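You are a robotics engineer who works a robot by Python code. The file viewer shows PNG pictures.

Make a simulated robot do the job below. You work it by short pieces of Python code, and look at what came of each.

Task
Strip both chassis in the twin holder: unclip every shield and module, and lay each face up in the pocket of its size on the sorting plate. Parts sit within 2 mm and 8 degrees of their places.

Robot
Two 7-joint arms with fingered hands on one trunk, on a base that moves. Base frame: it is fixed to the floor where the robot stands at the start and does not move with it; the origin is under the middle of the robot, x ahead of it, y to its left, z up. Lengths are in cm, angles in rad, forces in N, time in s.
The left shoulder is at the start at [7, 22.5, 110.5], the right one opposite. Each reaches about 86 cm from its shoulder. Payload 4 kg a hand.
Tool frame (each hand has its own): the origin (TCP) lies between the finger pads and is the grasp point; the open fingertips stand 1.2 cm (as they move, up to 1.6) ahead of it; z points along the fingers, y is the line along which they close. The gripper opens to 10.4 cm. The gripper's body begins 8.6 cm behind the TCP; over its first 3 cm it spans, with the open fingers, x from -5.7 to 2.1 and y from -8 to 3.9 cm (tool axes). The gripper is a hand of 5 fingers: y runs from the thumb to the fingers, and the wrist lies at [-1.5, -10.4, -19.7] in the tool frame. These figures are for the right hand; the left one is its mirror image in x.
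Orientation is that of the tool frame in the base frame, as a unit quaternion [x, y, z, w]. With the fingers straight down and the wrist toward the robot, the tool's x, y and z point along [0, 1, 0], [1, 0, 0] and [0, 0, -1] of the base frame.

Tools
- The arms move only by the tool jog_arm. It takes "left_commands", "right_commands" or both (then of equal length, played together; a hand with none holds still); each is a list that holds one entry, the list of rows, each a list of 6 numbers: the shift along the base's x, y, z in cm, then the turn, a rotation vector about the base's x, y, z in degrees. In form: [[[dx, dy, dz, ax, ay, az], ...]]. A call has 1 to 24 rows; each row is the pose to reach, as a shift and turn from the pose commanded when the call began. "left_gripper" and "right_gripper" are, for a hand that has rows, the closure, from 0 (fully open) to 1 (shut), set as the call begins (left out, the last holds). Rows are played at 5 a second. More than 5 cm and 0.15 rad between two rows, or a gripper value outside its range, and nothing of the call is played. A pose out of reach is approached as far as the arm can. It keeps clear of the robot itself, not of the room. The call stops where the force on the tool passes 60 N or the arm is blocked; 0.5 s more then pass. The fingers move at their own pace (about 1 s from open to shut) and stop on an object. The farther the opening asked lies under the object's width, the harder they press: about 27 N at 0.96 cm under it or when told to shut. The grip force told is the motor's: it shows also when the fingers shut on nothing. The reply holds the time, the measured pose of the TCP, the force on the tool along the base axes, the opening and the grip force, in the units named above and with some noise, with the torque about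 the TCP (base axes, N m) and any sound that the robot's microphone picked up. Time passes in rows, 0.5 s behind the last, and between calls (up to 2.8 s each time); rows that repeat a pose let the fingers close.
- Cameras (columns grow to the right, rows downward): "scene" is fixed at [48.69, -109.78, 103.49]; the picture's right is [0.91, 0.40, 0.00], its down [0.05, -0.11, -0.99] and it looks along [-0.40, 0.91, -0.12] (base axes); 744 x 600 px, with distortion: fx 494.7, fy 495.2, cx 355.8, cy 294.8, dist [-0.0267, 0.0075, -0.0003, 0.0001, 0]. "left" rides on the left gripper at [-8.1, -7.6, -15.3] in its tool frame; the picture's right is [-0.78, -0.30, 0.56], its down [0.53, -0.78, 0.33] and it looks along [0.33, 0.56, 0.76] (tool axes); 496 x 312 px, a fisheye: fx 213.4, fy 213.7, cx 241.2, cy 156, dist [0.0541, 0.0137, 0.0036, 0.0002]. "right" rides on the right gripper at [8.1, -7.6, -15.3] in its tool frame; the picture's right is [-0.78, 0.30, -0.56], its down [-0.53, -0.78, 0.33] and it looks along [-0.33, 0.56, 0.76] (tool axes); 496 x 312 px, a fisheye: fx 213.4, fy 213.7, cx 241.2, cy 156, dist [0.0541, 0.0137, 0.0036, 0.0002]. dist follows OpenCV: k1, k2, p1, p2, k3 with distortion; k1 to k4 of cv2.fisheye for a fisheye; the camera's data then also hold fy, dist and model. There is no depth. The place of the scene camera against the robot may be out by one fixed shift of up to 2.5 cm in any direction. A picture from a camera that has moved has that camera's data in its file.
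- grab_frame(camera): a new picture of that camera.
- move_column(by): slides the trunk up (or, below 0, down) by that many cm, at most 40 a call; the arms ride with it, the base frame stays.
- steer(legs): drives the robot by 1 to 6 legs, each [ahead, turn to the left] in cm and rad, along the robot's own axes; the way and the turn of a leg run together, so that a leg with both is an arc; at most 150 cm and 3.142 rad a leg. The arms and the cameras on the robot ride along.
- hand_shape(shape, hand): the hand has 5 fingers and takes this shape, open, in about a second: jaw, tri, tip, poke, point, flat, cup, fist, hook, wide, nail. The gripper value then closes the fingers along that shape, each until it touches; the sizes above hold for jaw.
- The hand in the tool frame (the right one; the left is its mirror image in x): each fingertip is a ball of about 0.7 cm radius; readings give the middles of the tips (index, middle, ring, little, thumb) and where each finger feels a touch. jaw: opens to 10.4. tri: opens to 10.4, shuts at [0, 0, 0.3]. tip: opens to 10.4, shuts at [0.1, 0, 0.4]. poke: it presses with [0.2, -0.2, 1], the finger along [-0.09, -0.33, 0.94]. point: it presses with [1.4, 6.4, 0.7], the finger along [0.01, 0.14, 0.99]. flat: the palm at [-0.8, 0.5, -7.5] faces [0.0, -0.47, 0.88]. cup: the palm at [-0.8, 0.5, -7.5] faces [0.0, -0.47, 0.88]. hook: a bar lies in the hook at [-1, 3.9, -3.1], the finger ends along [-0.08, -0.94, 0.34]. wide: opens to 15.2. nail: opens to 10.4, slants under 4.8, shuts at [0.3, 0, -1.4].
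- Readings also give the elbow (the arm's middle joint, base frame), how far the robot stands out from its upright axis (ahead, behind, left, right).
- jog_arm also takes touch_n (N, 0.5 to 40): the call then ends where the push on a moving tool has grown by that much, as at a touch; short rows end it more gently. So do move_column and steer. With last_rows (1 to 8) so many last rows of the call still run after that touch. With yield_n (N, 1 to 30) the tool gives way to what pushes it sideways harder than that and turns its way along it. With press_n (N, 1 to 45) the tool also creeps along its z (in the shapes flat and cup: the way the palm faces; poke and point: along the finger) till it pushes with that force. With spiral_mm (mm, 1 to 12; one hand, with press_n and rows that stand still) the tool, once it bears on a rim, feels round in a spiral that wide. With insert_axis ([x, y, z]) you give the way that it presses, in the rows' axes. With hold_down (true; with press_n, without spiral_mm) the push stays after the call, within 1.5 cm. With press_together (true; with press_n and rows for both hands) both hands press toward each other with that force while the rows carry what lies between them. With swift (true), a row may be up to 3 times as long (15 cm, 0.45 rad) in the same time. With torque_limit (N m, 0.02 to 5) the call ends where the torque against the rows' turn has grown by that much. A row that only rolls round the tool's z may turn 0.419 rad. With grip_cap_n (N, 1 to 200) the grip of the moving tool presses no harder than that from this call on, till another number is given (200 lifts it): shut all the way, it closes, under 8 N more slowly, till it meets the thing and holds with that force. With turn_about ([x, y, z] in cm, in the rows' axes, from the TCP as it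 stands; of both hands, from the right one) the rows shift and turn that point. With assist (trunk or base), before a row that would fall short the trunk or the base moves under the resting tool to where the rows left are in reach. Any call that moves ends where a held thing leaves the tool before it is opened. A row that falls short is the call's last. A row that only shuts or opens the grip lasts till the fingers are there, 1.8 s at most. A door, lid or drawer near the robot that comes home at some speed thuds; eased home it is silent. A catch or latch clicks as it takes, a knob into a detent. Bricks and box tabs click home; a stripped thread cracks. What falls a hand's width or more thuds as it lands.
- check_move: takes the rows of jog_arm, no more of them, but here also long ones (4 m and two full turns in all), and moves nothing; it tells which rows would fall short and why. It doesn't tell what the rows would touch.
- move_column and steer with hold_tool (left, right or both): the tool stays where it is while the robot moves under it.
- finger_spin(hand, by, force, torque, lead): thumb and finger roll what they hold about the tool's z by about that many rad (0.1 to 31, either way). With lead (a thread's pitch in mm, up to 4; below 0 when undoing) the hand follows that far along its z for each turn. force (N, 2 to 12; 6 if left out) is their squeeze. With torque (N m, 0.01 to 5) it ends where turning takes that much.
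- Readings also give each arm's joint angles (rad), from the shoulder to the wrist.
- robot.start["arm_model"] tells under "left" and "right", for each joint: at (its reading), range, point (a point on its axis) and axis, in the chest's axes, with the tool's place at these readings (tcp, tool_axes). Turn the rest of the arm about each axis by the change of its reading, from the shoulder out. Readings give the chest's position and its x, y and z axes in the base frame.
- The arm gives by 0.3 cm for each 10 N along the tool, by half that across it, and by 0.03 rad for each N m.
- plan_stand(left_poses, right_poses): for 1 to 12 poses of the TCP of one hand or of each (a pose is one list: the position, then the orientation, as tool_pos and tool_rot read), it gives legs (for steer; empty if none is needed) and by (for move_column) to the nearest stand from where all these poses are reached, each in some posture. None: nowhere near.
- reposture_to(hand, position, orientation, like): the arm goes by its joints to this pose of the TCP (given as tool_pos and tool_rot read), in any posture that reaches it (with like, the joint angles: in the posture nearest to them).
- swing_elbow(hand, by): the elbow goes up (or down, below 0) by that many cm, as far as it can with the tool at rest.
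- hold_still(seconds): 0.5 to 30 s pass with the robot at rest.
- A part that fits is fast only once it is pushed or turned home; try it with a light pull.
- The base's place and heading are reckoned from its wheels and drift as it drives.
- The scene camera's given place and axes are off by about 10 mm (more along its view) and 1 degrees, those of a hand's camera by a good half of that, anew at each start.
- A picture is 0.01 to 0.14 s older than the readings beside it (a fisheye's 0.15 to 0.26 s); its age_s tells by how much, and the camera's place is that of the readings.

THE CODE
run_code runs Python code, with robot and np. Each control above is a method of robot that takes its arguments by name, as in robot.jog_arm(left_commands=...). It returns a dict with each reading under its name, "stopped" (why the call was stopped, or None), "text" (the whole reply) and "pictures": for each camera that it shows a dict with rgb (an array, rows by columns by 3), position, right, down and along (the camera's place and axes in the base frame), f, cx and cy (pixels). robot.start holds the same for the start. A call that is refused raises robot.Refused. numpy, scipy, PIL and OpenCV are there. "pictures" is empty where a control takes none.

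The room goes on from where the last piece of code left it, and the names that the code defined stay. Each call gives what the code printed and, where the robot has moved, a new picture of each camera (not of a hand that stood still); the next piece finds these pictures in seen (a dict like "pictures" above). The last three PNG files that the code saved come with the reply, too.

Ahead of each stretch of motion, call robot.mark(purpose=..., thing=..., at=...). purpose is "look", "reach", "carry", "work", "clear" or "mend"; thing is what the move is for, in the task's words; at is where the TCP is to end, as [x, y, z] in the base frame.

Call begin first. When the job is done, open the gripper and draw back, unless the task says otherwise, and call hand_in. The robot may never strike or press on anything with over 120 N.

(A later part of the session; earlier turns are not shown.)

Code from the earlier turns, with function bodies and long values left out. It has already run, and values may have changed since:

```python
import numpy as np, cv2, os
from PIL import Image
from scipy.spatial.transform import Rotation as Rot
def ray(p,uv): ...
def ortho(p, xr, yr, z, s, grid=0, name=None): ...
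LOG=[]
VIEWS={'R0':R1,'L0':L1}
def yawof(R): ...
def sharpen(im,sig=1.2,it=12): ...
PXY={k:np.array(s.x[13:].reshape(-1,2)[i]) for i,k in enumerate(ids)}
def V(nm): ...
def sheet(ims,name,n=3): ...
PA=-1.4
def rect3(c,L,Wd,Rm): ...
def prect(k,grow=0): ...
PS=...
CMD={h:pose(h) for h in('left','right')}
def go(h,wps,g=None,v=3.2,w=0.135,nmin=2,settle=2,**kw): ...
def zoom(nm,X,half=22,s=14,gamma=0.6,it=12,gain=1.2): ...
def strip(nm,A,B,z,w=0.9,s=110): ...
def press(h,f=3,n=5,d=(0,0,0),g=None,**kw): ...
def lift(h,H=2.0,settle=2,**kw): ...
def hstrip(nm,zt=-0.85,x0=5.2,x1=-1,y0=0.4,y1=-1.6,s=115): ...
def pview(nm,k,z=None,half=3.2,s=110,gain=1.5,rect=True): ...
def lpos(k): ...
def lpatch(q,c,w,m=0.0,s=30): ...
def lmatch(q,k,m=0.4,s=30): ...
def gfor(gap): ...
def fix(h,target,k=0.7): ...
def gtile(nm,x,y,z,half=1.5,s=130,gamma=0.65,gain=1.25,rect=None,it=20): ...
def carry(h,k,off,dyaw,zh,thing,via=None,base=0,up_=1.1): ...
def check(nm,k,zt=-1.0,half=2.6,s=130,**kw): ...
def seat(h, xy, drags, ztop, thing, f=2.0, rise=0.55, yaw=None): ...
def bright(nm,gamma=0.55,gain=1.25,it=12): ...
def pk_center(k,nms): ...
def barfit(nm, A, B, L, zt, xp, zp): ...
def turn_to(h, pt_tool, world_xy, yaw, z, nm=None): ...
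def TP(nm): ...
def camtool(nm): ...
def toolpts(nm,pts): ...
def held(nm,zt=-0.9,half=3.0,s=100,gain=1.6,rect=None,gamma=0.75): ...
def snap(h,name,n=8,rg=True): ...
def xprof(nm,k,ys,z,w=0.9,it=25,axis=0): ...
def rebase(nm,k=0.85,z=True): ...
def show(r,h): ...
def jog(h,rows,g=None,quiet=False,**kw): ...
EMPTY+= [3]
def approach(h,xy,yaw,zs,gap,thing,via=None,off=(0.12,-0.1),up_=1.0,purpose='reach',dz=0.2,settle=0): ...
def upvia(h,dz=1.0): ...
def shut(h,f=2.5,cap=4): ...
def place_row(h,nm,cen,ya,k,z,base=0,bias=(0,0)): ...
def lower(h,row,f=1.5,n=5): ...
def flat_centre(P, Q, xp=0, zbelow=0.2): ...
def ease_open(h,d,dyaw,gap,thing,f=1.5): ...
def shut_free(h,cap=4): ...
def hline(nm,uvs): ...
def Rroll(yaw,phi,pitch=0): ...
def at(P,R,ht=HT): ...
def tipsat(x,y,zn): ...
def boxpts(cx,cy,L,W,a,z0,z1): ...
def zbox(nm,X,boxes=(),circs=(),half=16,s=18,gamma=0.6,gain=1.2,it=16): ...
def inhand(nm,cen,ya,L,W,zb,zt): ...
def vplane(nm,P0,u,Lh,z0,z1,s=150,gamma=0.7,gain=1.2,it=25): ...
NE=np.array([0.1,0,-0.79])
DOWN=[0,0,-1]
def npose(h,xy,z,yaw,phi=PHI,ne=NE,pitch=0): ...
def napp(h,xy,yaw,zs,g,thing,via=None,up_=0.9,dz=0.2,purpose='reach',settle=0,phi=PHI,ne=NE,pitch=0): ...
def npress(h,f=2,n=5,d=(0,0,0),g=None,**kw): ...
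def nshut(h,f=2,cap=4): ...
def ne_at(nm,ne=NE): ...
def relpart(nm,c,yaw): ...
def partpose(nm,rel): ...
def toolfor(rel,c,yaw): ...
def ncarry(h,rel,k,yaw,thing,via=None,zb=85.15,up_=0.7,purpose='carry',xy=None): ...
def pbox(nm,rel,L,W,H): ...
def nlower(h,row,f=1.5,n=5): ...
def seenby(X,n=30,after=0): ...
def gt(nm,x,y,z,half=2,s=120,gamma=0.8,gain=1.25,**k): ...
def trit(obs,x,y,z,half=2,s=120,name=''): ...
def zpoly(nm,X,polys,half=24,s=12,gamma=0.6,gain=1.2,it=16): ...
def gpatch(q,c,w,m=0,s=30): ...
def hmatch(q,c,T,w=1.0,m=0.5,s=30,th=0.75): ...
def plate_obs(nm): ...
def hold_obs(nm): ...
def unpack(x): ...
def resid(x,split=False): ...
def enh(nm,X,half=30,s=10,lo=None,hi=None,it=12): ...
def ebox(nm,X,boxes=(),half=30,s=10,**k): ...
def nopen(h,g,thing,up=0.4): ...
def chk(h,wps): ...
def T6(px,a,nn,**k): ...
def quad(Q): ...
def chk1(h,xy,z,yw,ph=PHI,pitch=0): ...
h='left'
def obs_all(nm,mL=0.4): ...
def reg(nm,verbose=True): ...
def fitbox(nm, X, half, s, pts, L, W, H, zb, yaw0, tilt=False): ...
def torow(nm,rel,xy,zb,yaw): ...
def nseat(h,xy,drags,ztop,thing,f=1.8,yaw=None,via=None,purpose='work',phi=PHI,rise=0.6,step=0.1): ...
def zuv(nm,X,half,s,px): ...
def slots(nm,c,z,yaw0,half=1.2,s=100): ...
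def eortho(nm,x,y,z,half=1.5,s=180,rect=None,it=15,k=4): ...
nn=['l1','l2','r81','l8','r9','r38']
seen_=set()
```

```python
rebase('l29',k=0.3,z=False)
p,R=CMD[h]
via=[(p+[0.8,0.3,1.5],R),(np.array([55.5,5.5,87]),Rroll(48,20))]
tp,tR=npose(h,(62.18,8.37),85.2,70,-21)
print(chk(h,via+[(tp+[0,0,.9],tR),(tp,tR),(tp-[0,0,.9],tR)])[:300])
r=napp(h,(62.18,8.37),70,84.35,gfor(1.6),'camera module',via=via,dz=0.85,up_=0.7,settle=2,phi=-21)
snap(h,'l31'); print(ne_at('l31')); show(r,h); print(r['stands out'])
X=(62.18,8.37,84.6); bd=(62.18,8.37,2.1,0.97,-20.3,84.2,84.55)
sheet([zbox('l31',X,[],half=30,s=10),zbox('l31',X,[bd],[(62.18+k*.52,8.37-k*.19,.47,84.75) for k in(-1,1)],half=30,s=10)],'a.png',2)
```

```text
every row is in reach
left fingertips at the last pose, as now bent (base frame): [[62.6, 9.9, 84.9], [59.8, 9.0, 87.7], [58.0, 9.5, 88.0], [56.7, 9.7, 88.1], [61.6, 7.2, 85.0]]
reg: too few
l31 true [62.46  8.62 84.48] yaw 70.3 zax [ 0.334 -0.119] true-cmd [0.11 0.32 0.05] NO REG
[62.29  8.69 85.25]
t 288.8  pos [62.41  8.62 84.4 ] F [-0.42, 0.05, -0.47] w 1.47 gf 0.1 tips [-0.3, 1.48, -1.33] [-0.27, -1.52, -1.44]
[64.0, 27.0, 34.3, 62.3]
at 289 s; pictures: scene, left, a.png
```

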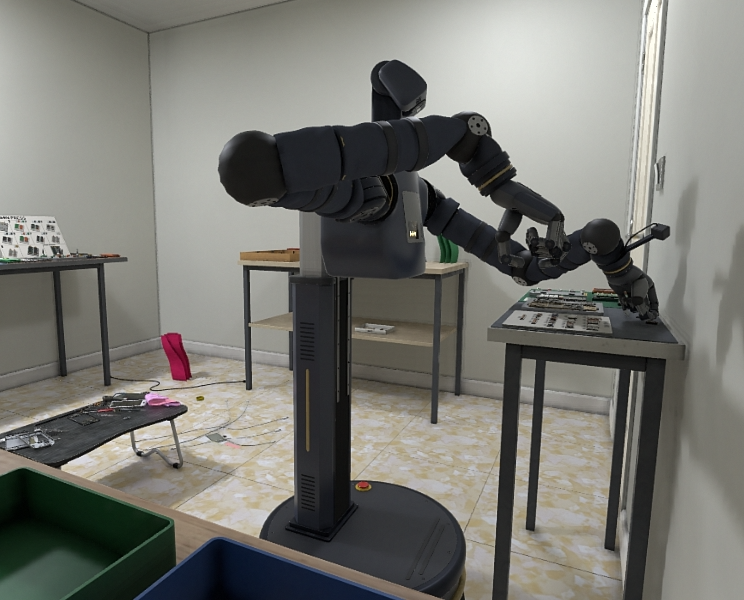

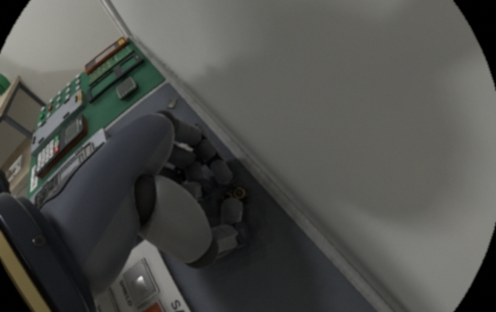

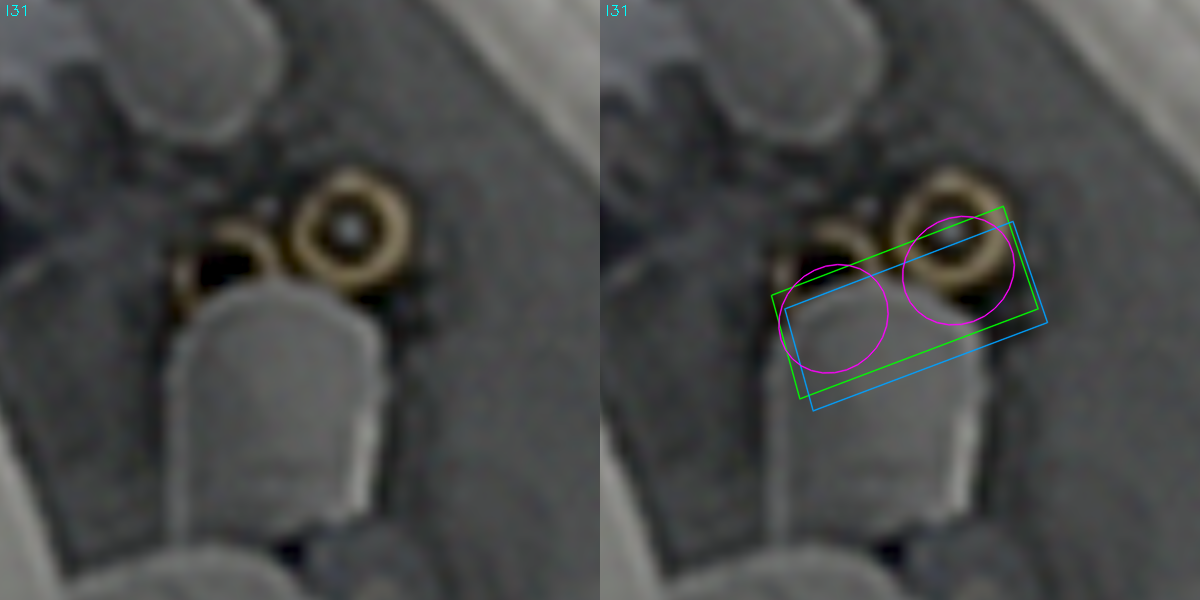

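```python
p,R=CMD[h]; ne=p+R@(NE*[-1,1,1])
tp,tR=npose(h,ne[:2]+[0.01,0.03],ne[2]-0.72,70,-18)
r=go(h,[(tp,tR,0.4)],settle=0,quiet=True)
r=npress(h,2.0,5); print(r['stands out'])
snap(h,'l32',rg=False); print(ne_at('l32'))
t=r.get('left_touch') or [None]*5
if (t[0] or t[4]) and not any(t[1:4]):
    ok=nshut(h,2.0); print(ok)
snap(h,'l33',rg=False); print(ne_at('l33'))
X=(62.3,8.7,84.6)
sheet([zbox('l32',X,[],half=30,s=10),zbox('l33',X,[],half=30,s=10)],'a.png',2)
```

```text
t 290.9  pos [62.26  8.46 83.5 ] F [-0.06, 0.06, 0.79] w 1.5 gf 0.1 tips [-0.3, 1.48, -1.33] [-0.27, -1.52, -1.44]
   touch [(4, [0.24, -1.74, -0.73])] world [[61.24, 6.97, 84.11]]
[64.1, 27.0, 33.7, 62.4]
l32 true [62.33  8.71 83.45] yaw 70.3 zax [ 0.295 -0.105] true-cmd [ 0.    0.36 -0.05] NO REG
[62.19  8.76 84.24]
t 292.0  pos [62.26  8.48 83.45] F [-0.09, -0.3, 2.29] w 0.76 gf 2.5 tips [-0.33, 0.91, -1.38] [-0.21, -1.17, -1.58]
   touch [(0, [-0.02, 0.56, -0.96]), (4, [-0.14, -0.62, -1.3])] world [[62.18, 9.1, 84.37], [61.79, 7.98, 84.73]]
True
l33 true [62.26  8.48 83.45] yaw 70.3 zax [ 0.294 -0.103] true-cmd [-0.07  0.13  0.06] NO REG
[62.11  8.53 84.23]
at 292 s; pictures: scene, left, a.png
```

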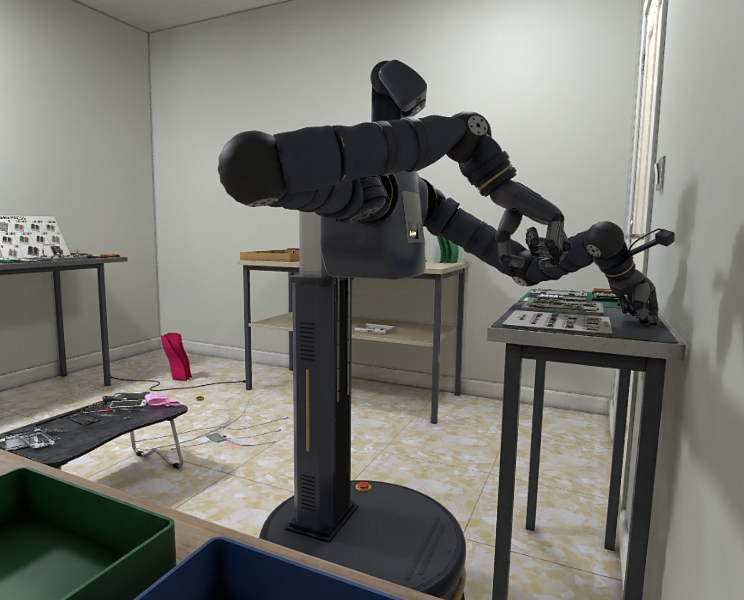

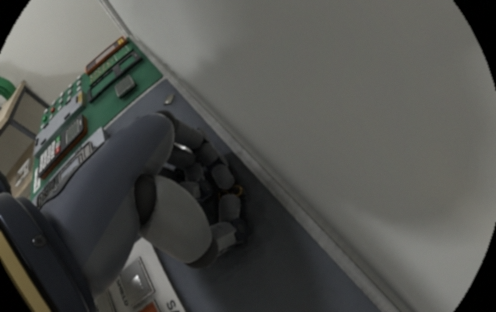

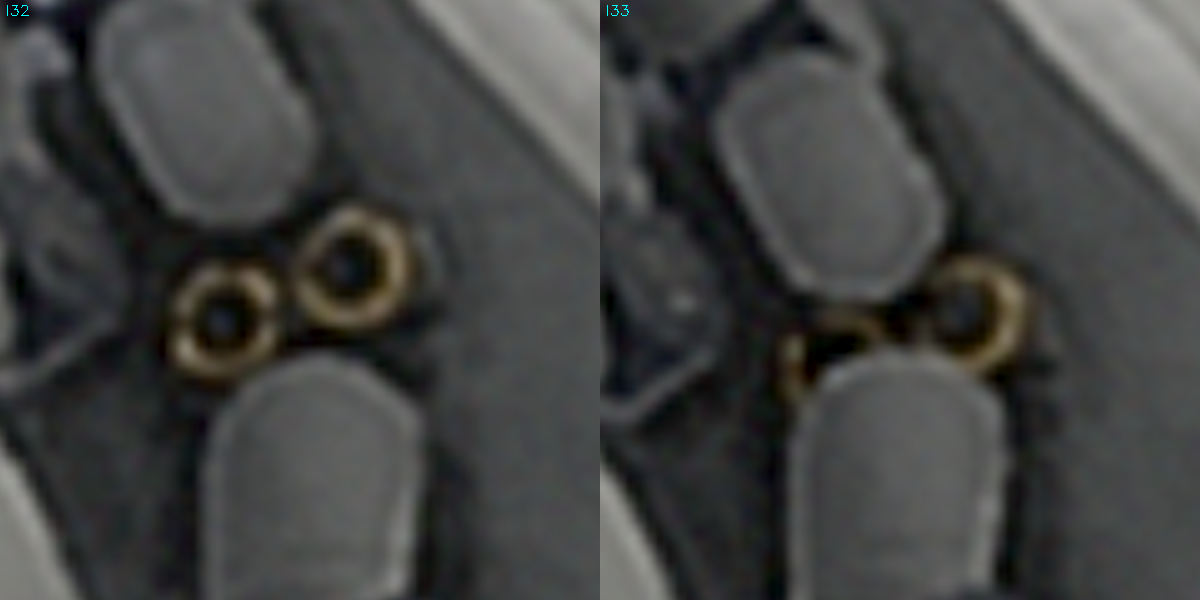

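```python
def onplane(nm,X,half,s,px,z):
    q=V(nm); r_=ray(q,zuv(nm,X,half,s,px)); return q['position']+r_*(z-q['position'][2])/r_[2]
A1=onplane('l33',X,30,10,(370,313),84.73); A2=onplane('l33',X,30,10,(243,364),84.73); d=A1-A2
ya=np.degrees(np.arctan2(d[1],d[0])); cc=(A1+A2)/2; print(A1.round(2),A2.round(2),np.linalg.norm(d),ya)
rel=relpart('l33',(cc[0],cc[1],84.18),ya+90); print(rel[0])
p,R=CMD[h]
r=ncarry(h,rel,12,PA,'camera module',via=[(p+[-0.1,0,0.9],R,0.5),(p+[-1.5,-0.3,2.2],R),(np.array([55,6,86.8]),Rroll(45,18))],zb=85.5,up_=1.0)
snap(h,'l34')
b=pbox('l34',rel,0.97,2.1,0.35); print(np.round(b,2))
pk=(*PXY[12],*PS[12],PA,84.79,84.92)
def rings(b,hh=0.55):
    u=np.array([-np.sin(np.radians(b[4])),np.cos(np.radians(b[4]))]); return [(*(np.array(b[:2])+k*.55*u),.47,b[5]+hh) for k in(-1,1)]
sheet([zbox('l34',(*PXY[12],85.1),half=25,s=12),zbox('l34',(*PXY[12],85.1),[b,pk],rings(b),half=25,s=12)],'b.png',2)
sheet([eortho('l34',*PXY[8],85.0),eortho('l34',*PXY[8],85.0,rect=[prect(8)])],'a.png',2)
```

```text
[62.66  8.14 84.73] [61.64  8.52 84.73] 1.0883400398356282 -20.740196579371034
[-0.17961038 -0.17444301 -0.70911867]
t 295.4  pos [43.16  3.09 84.71] F [-0.23, -0.21, -0.12] w 0.56 gf 2.6 tips [-0.33, 0.91, -1.38] [-0.17, -1.14, -1.47]
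   touch [(0, [0.14, 0.29, -0.78]), (4, [0.1, -0.72, -0.76])] world [[43.45, 3.46, 85.41], [42.44, 3.42, 85.4]]
reg l34 plate 11 holder 0 med px 0.32
l34 true [42.99  2.75 84.76] yaw -0.6 zax [ 0.001 -0.31 ] true-cmd [-0.19 -0.11 -0.01] reg
[42.82  2.8   0.97  2.1  -1.6  85.49 85.84]
at 295 s; pictures: scene, left, b.png, a.png
```

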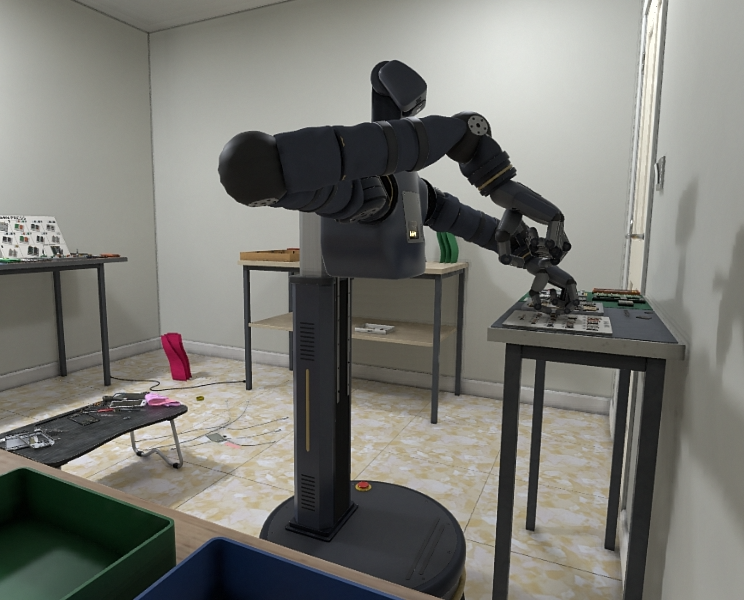

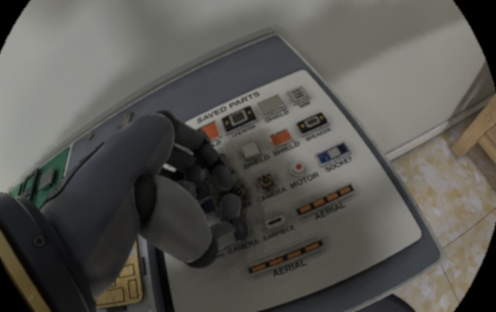

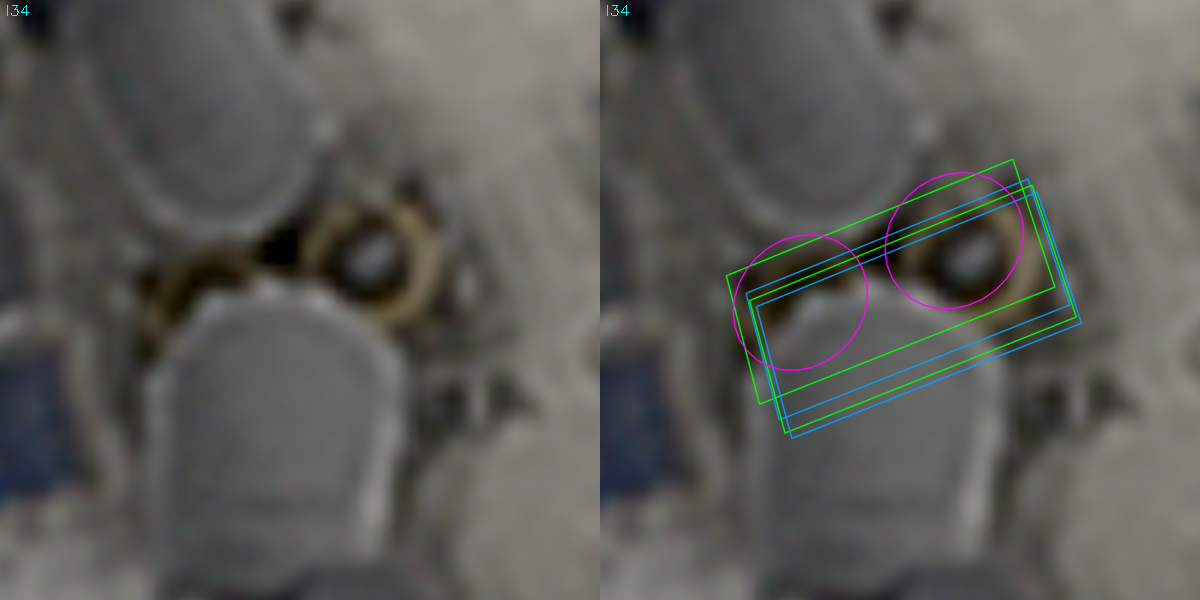

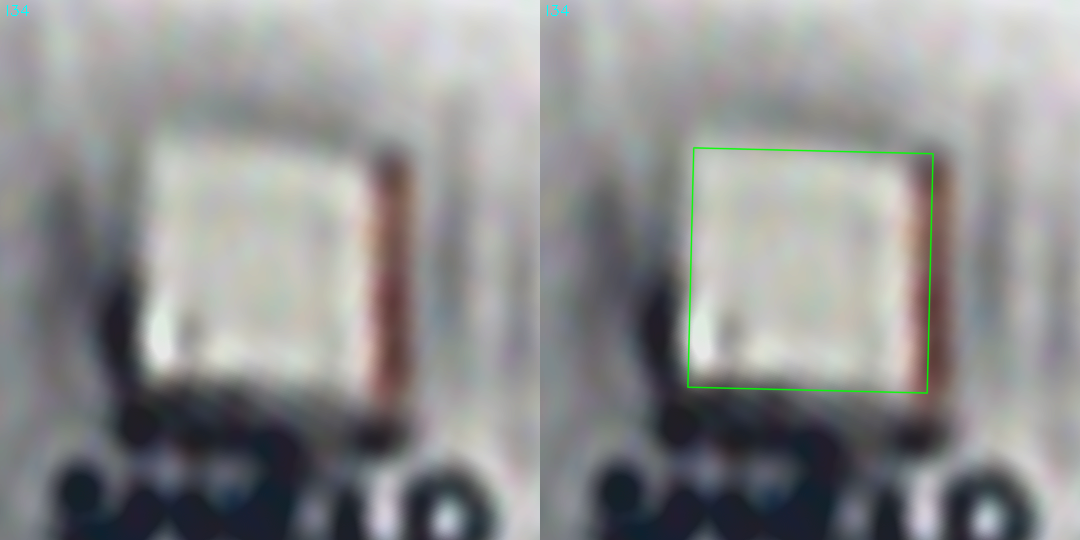

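```python
X=(*PXY[12],85.1)
A1=onplane('l34',X,25,12,(372,262),85.34+.55); print(A1)
rel=relpart('l34',(A1[0]+0.55*np.sin(np.radians(1.6)),A1[1]+0.545,85.34),-1.6); print(rel[0])
row=torow('l34',rel,PXY[12],85.05,PA)
r=jog(h,[row*[1,1,.5,1,1,1],row,row,row])
snap(h,'l35',n=16)
b=pbox('l35',rel,0.97,2.1,0.35); print(np.round(b,2))
sheet([zbox('l35',X,half=25,s=12,gamma=.5),zbox('l35',X,[b],rings(b),half=25,s=12,gamma=.5)],'b.png',2)
```

```text
[42.6721833   2.21281207 85.89      ]
[-0.17926802 -0.30241495 -0.55243061]
row [ 0.32  0.16 -0.29 -0.    0.    0.2 ]
t 296.3  pos [43.37  3.26 84.46] F [-0.25, 0.06, -0.25] w 0.54 gf 2.8 tips [-0.33, 0.91, -1.38] [-0.31, -1.23, -1.48]
   touch [(0, [-0.01, 0.33, -0.72]), (4, [0.1, -0.66, -0.79])] world [[43.69, 3.47, 85.15], [42.71, 3.6, 85.17]]
reg l35 plate 13 holder 0 med px 0.46
l35 true [43.34  2.97 84.57] yaw -0.6 zax [-0.001 -0.311] true-cmd [-0.17 -0.04  0.09] reg
[43.03  2.98  0.97  2.1  -1.58 85.15 85.5 ]
at 296 s; pictures: scene, left, b.png
```

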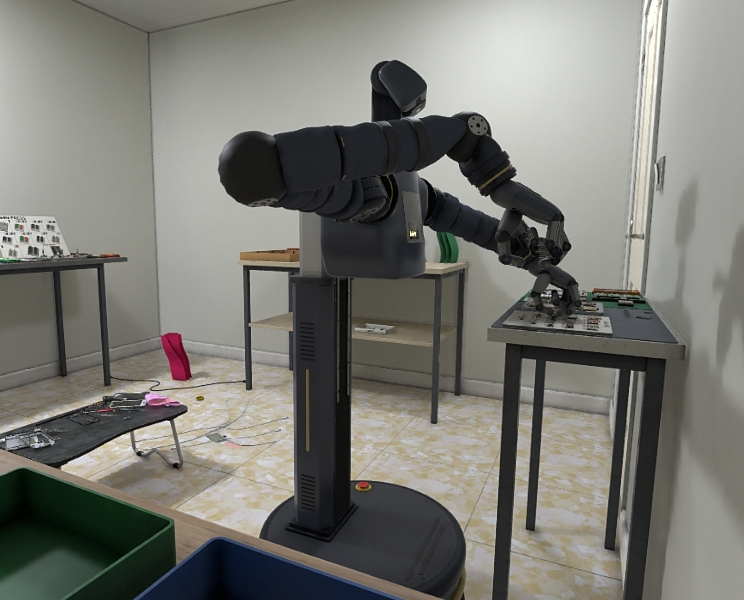

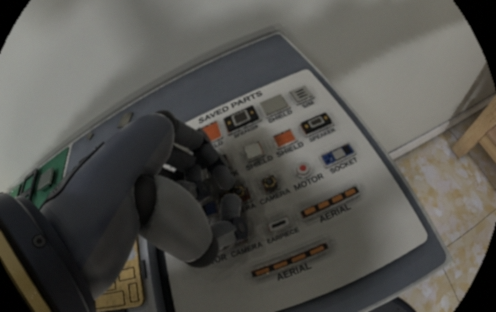

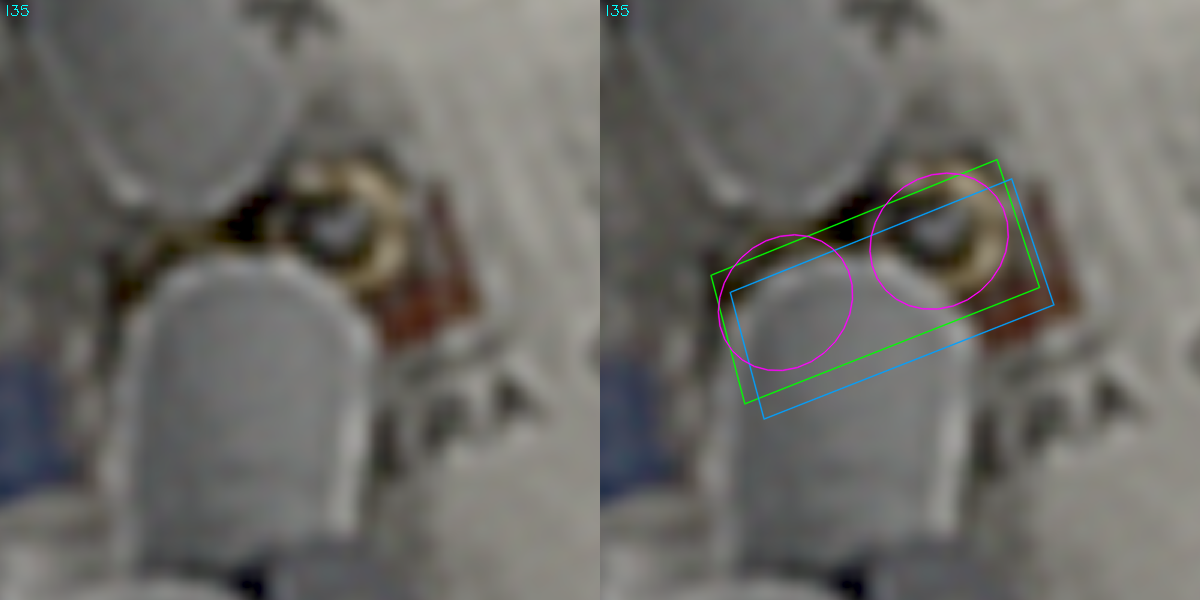

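```python
r=jog(h,[[-0.1,-0.08,-0.05,0,0,0],[-0.1,-0.08,-0.2,0,0,0]],quiet=True)
r=npress(h,1.6,5)
snap(h,'l36',n=16); print(np.round(pbox('l36',rel,0.97,2.1,0.35),2),ne_at('l36'))
b=(*PXY[12],0.97,2.1,PA,84.79,85.14)
sheet([zbox('l36',X,half=25,s=12,gamma=.5),zbox('l36',X,[b],rings(b),half=25,s=12,gamma=.5)],'b.png',2)
```

```text
t 298.2  pos [43.27  3.16 84.37] F [-0.61, 0.28, 1.03] w 0.58 gf 3.2 tips [-0.33, 0.91, -1.38] [-0.31, -1.23, -1.48]
   touch [(0, [0.09, 0.4, -0.8]), (4, [-0.05, -0.72, -0.86])] world [[43.66, 3.49, 85.11], [42.54, 3.38, 85.2]]
reg l36 plate 12 holder 0 med px 0.31
l36 true [43.26  2.8  84.27] yaw -0.5 zax [ 0.002 -0.31 ] true-cmd [-0.15 -0.14 -0.05] reg
[42.95  2.8   0.97  2.1  -1.53 84.85 85.2 ] [43.25  2.95 85.05]
at 298 s; pictures: scene, b.png
```

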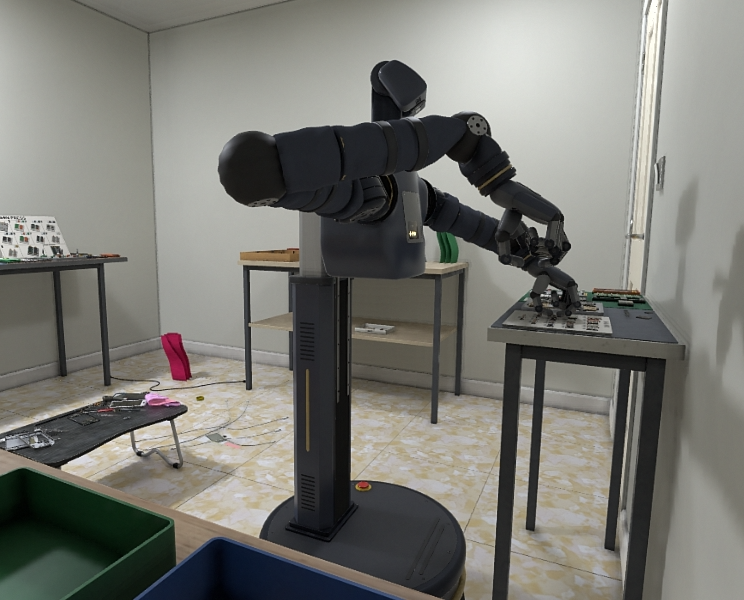

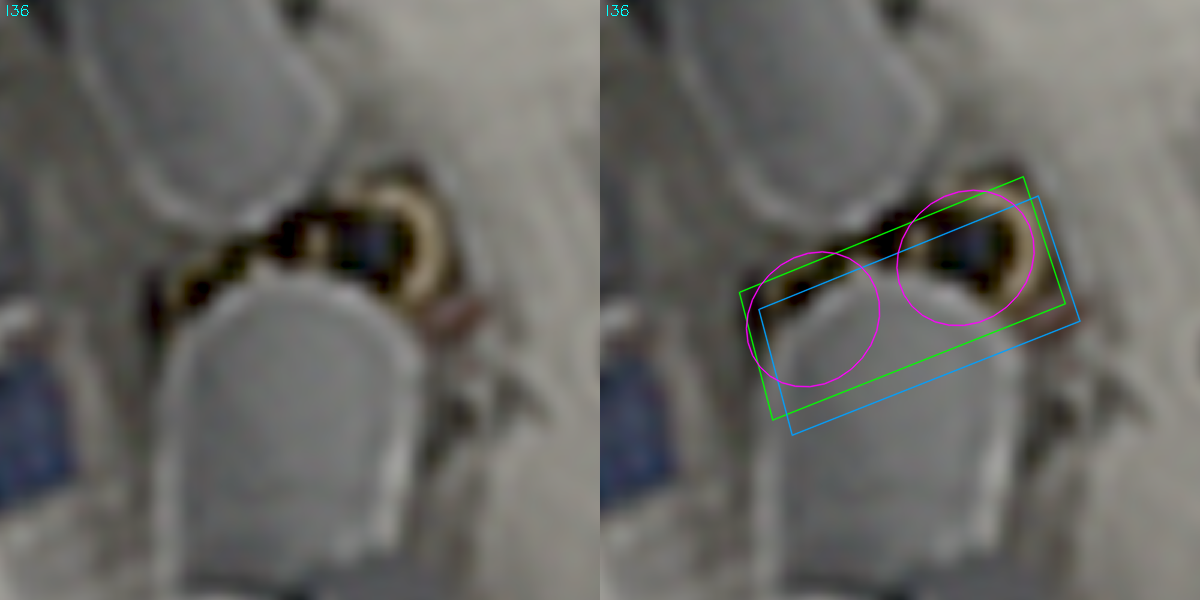

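```python
robot.mark(purpose='work',thing='camera module',at=[43.22,2.9,84.22])
row=np.array([-0.03,0.09,0,0,0,0])
r=jog(h,[row*.5]+[row]*3,press_n=1.6,insert_axis=DOWN)
snap(h,'l37',n=16); print(np.round(pbox('l37',rel,0.97,2.1,0.35),2),ne_at('l37'))
sheet([zbox('l37',X,half=25,s=12,gamma=.5),zbox('l37',X,[b],rings(b),half=25,s=12,gamma=.5)],'b.png',2)
```

```text
t 299.2  pos [43.19  3.23 84.4 ] F [-1.38, -0.51, 1.44] w 0.5 gf 3.2 tips [-0.39, 0.89, -1.29] [-0.31, -1.23, -1.48]
   touch [(0, [-0.05, 0.25, -0.81]), (4, [0.04, -0.71, -0.83])] world [[43.43, 3.43, 85.19], [42.47, 3.53, 85.17]]
reg l37 plate 11 holder 0 med px 0.35
l37 true [43.28  2.92 84.33] yaw -0.6 zax [ 0.003 -0.312] true-cmd [-0.09 -0.11 -0.02] reg
[42.97  2.92  0.97  2.1  -1.58 84.91 85.26] [43.28  3.07 85.12]
at 299 s; pictures: scene, b.png
```

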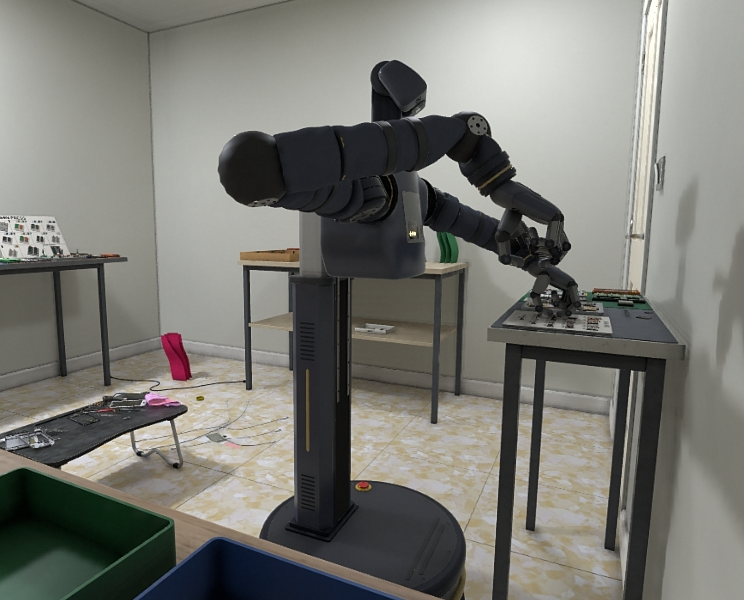

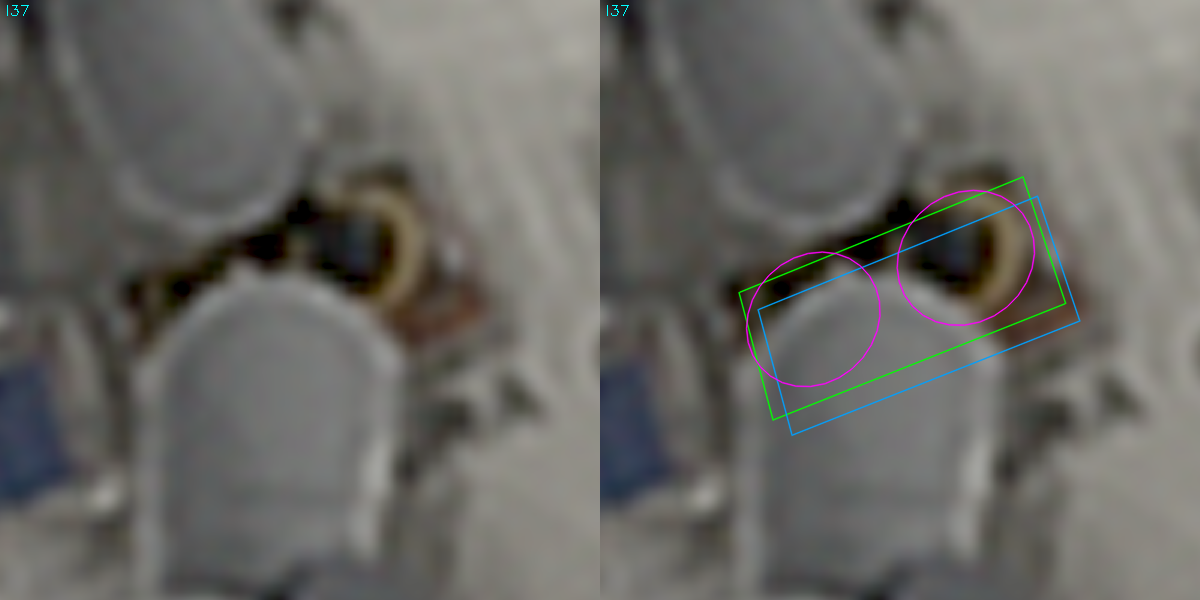

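```python
row=np.array([-0.09,-0.01,0,0,0,0])
r=jog(h,[row*.5]+[row]*3,press_n=1.6,insert_axis=DOWN)
snap(h,'l38'); print(np.round(pbox('l38',rel,0.97,2.1,0.35),2),ne_at('l38'))
r=nopen(h,gfor(1.4),'camera module',0.8)
snap(h,'l39',n=16)
sheet([zbox('l38',X,[b],rings(b),half=25,s=12,gamma=.5),zbox('l39',X,[b],rings(b),half=25,s=12,gamma=.5)],'b.png',2)
```

```text
t 300.2  pos [43.18  3.21 84.25] F [-0.14, 0.04, 0.88] w 0.47 gf 3.4 tips [-0.3, 0.9, -1.24] [-0.31, -1.23, -1.48]
   touch [(0, [-0.01, 0.39, -0.8]), (4, [0.11, -0.72, -0.81])] world [[43.56, 3.44, 85.02], [42.46, 3.57, 84.98]]
reg l38 plate 10 holder 0 med px 0.37
l38 true [43.17  2.87 84.25] yaw -0.5 zax [ 0.003 -0.31 ] true-cmd [-0.12 -0.15  0.05] reg
[42.86  2.87  0.97  2.1  -1.5  84.83 85.18] [43.16  3.02 85.03]
t 302.4  pos [43.3   3.34 84.93] F [-0.6, -0.2, -0.2] w 1.29 gf 0.1 tips [-0.26, 1.38, -1.28] [-0.27, -1.39, -1.48]
reg l39 plate 12 holder 0 med px 0.38
l39 true [43.26  2.94 84.97] yaw -0.5 zax [ 0.002 -0.309] true-cmd [-0.03 -0.08 -0.03] reg
at 302 s; pictures: scene, left, b.png
```

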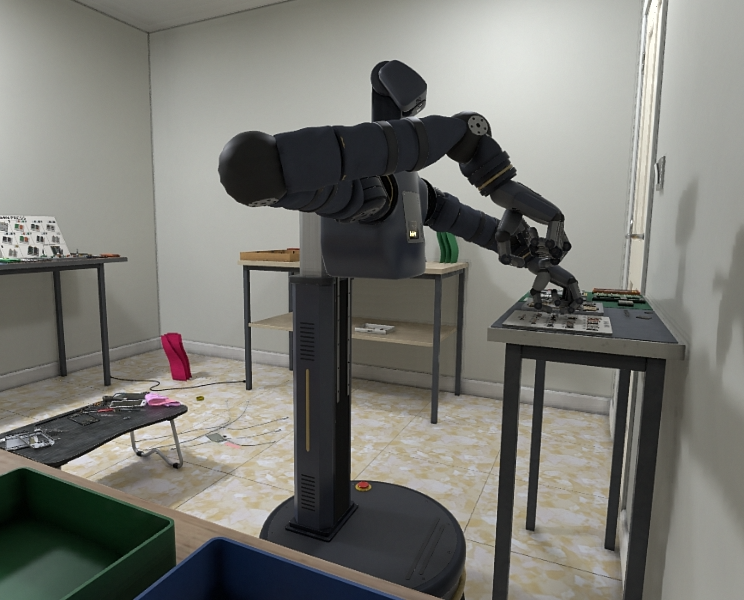

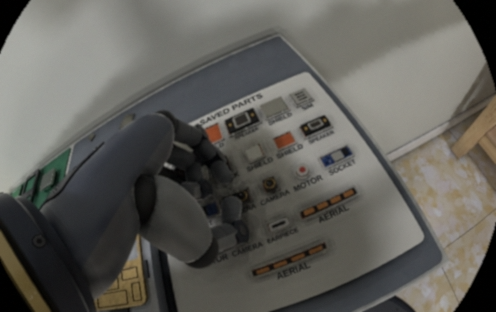

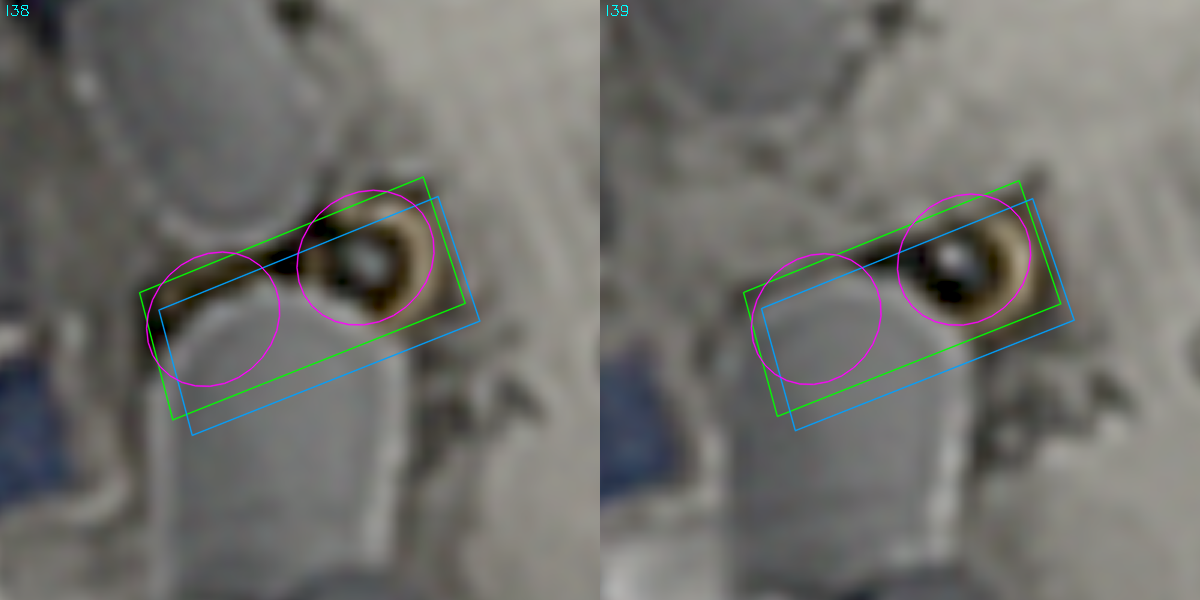

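```python
EMPTY.remove(12)
rebase('l39',k=0.7)
r=nseat(h,(46.45,0.12),[(0.0,-0.16)],85.03,'shield',purpose='work',via=[upvia(h,0.3)],f=1.5,rise=0.55,step=0.06)
snap(h,'l40',n=16); print(ne_at('l40'))
robot.mark(purpose='clear',thing='shield',at=[float(x) for x in CMD[h][0]+[0,0,.8]])
b=(*PXY[8],1.23,1.23,PA,84.79,85.04)
sheet([ebox('l40',(*PXY[8],85.1),half=25,s=12),ebox('l40',(*PXY[8],85.1),[b],half=25,s=12)],'b.png',2)
```

```text
t 305.8  pos [46.55  0.27 84.25] F [-0.06, 0.39, 2.3] w 0.02 gf 4.1 tips [-0.52, 0.38, -1.31] [-0.24, -0.75, -1.56]
reg l40 plate 10 holder 0 med px 0.48
l40 true [46.47 -0.08 84.37] yaw -0.3 zax [-0.003 -0.247] true-cmd [-0.13 -0.05  0.17] reg
[46.47  0.02 85.16]
at 306 s; pictures: scene, left, b.png
```

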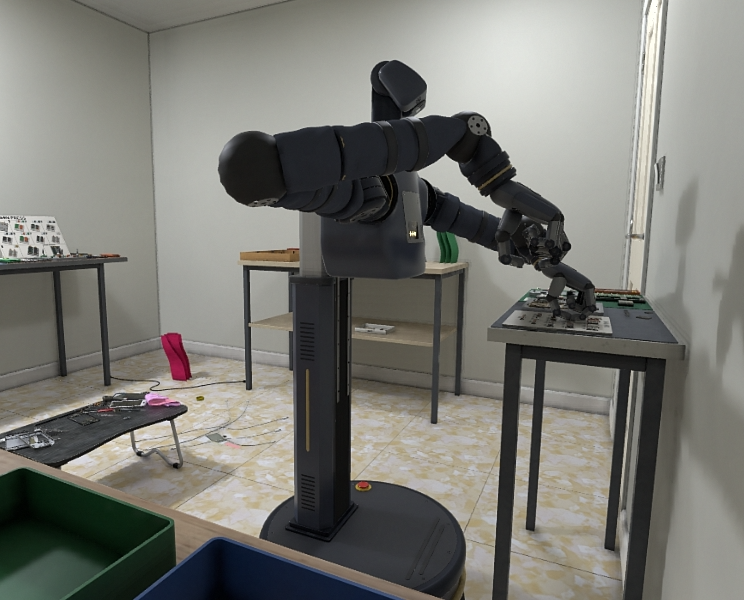

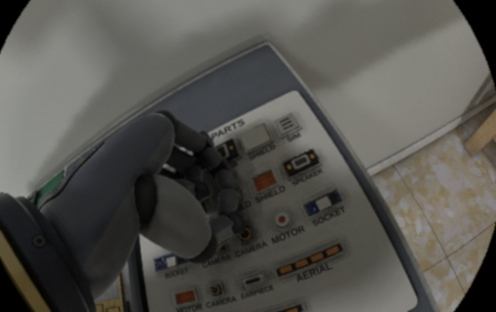

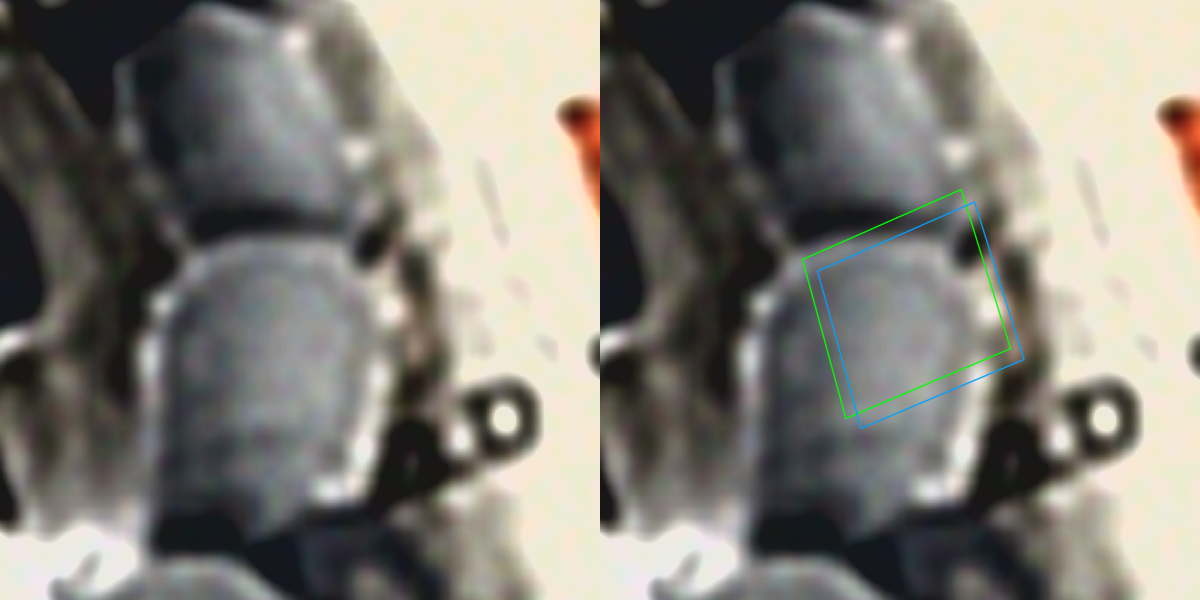

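```python
print(NE,PS)
for nm in VIEWS:
    if nm[0] in 'l':
        pp,R=TP(nm); print(nm,pp.round(1),round(yawof(R)),end=' | ')
Image.fromarray(cv2.resize(bright('l40')['rgb'],None,fx=2.5,fy=2.5,interpolation=cv2.INTER_CUBIC)).save('a.png')
```

```text
[ 0.1   0.   -0.79] {1: (2.58, 2.94), 2: (2.2, 2.55), 3: (1.9, 3.26), 4: (1.9, 2.25), 5: (1.68, 1.68), 6: (1.42, 3.8), 7: (1.42, 0.8), 8: (1.33, 1.33), 9: (1.2, 1.6), 10: (1.2, 2.6), 11: (1.05, 3.96), 12: (1.05, 2.18), 13: (1.05, 1.05), 14: (1.02, 1.02), 15: (0.95, 2.53), 16: (0.86, 1.8), 17: (0.76, 0.76), 18: (0.66, 1.51), 19: (0.55, 4.54), 20: (0.5, 5.53)}
l1 [56.6 17.2 87. ] -55 | l2 [56.6 17.2 84. ] -57 | l3 [56.5 17.3 84. ] -57 | l4 [43.1  6.8 84.9] -1 | l5 [43.4  6.9 84.5] -3 | l6 [43.2  6.9 84.3] -3 | l7 [43.2  6.8 84.8] -3 | l8 [46.9  5.7 84.3] -3 | l9 [50.9 24.6 85.1] -82 | l10 [50.8 24.6 84.9] -82 | l11 [39.8  3.3 84.6] -89 | l12 [39.8  3.3 84.3] -90 | l13 [39.7  3.4 84.3] -89 | l14 [39.7  3.3 84.4] -90 | l15 [47.1 24.7 85.4] -75 | l16 [47.1 24.6 84.7] -75 | l17 [47.1 24.7 84.6] -75 | l18 [50.2 -6.9 84.5] -91 | l19 [50.2 -6.7 84.3] -90 | l20 [50.2 -6.7 84.2] -90 | l21 [50.2 -6.7 84.7] -90 | l22 [43.8 27.8 85.6] -18 | l23 [43.9 27.8 84.9] -18 | l24 [43.8 27.8 84.8] -18 | l25 [46.4 -0.1 84.8] -1 | l26 [46.6  0.  84.4] -1 | l27 [46.5 -0.1 84.4] -1 | l28 [46.6  0.  84.3] -1 | l29 [46.7  0.  84.9] -1 | l30 [46.7  0.  84.9] -1 | l31 [62.5  8.6 84.5] 70 | l32 [62.3  8.7 83.5] 70 | l33 [62.3  8.5 83.5] 70 | l34 [43.   2.8 84.8] -1 | l35 [43.3  3.  84.6] -1 | l36 [43.3  2.8 84.3] -1 | l37 [43.3  2.9 84.3] -1 | l38 [43.2  2.9 84.3] 0 | l39 [43.3  2.9 85. ] -1 | l40 [46.5 -0.1 84.4] 0 |
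at 306 s; pictures: a.png
```

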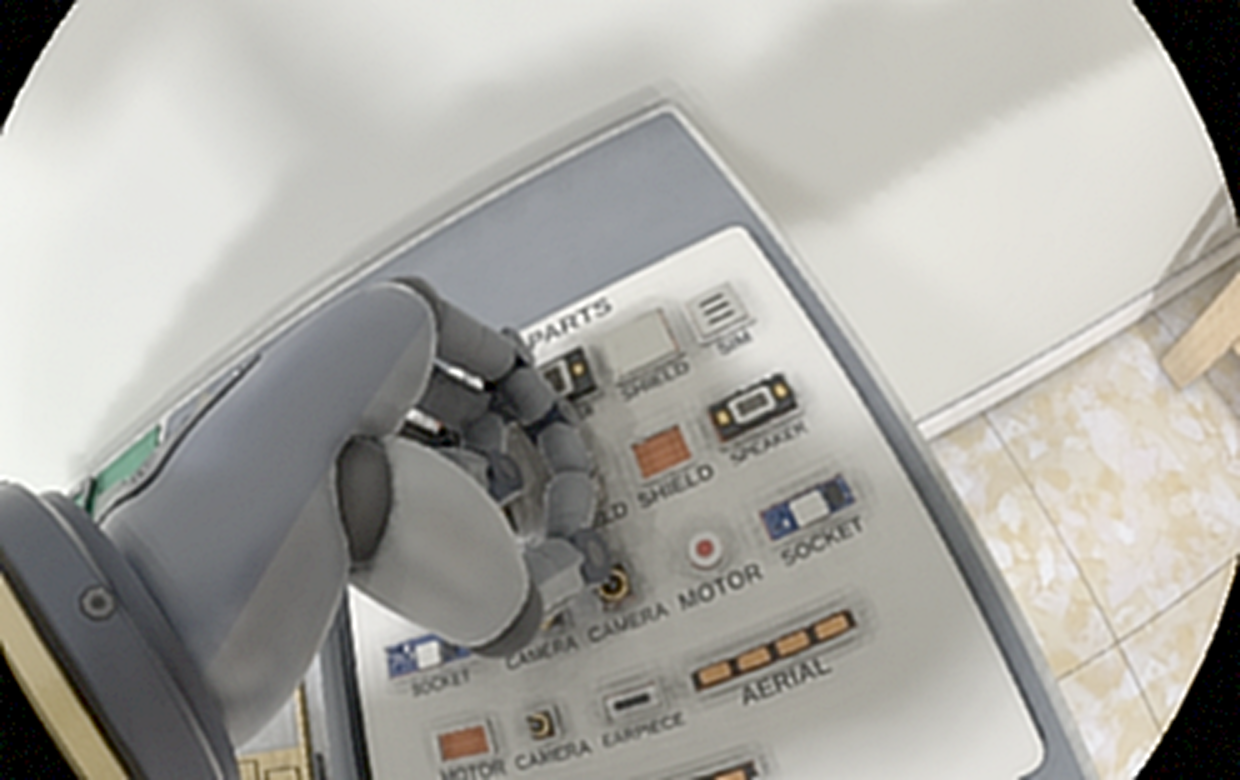

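```python
seenby([61.5,15.7,84.3],10); print(); seenby([63.2,24,84.3],10)
```

```text
21.1 r10 [205.0, 70.0] 179 40 False
21.2 l2 [196.0, 175.0] 161 41 True
21.3 l3 [196.0, 174.0] 161 41 True
21.4 l32 [186.0, 149.0] -84 45 False
21.6 l33 [186.0, 147.0] -85 44 False
22.1 l31 [189.0, 153.0] -86 47 False
22.5 r7 [200.0, 64.0] 178 39 True
22.5 r8 [210.0, 61.0] 179 37 True
23.2 l1 [214.0, 182.0] 165 49 True
23.8 r11 [198.0, 85.0] 178 44 True

22.2 l2 [161.0, 253.0] -168 39 True
22.2 l3 [160.0, 252.0] -169 39 True
23.9 r10 [145.0, 15.0] -155 34 False
24.5 l1 [183.0, 253.0] -164 45 True
25.1 r7 [140.0, 13.0] -157 35 True
25.2 r8 [152.0, 9.0] -157 33 True
26.1 l9 [146.0, 223.0] 159 37 True
26.2 l10 [144.0, 224.0] 160 36 True
26.3 r11 [145.0, 35.0] -157 39 True
26.9 r9 [145.0, 29.0] -157 38 True
at 306 s; pictures: none, as the robot has not moved
```

```python
ims=[gt(n,61.5,15.7,84.4,2.4,85) for n in ['r10','l2','l31','r7','l1','r11']]
sheet(ims,'a.png',3)
ims=[gt(n,63.2,24,84.4,2.0,102) for n in ['l2','l3','l1','r10','r11','l9']]
sheet(ims,'b.png',3)
Image.fromarray(cv2.resize(bright('l1')['rgb'],None,fx=2.5,fy=2.5,interpolation=cv2.INTER_CUBIC)).save('c.png')
```

```text
at 306 s; pictures: a.png, b.png, c.png
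```

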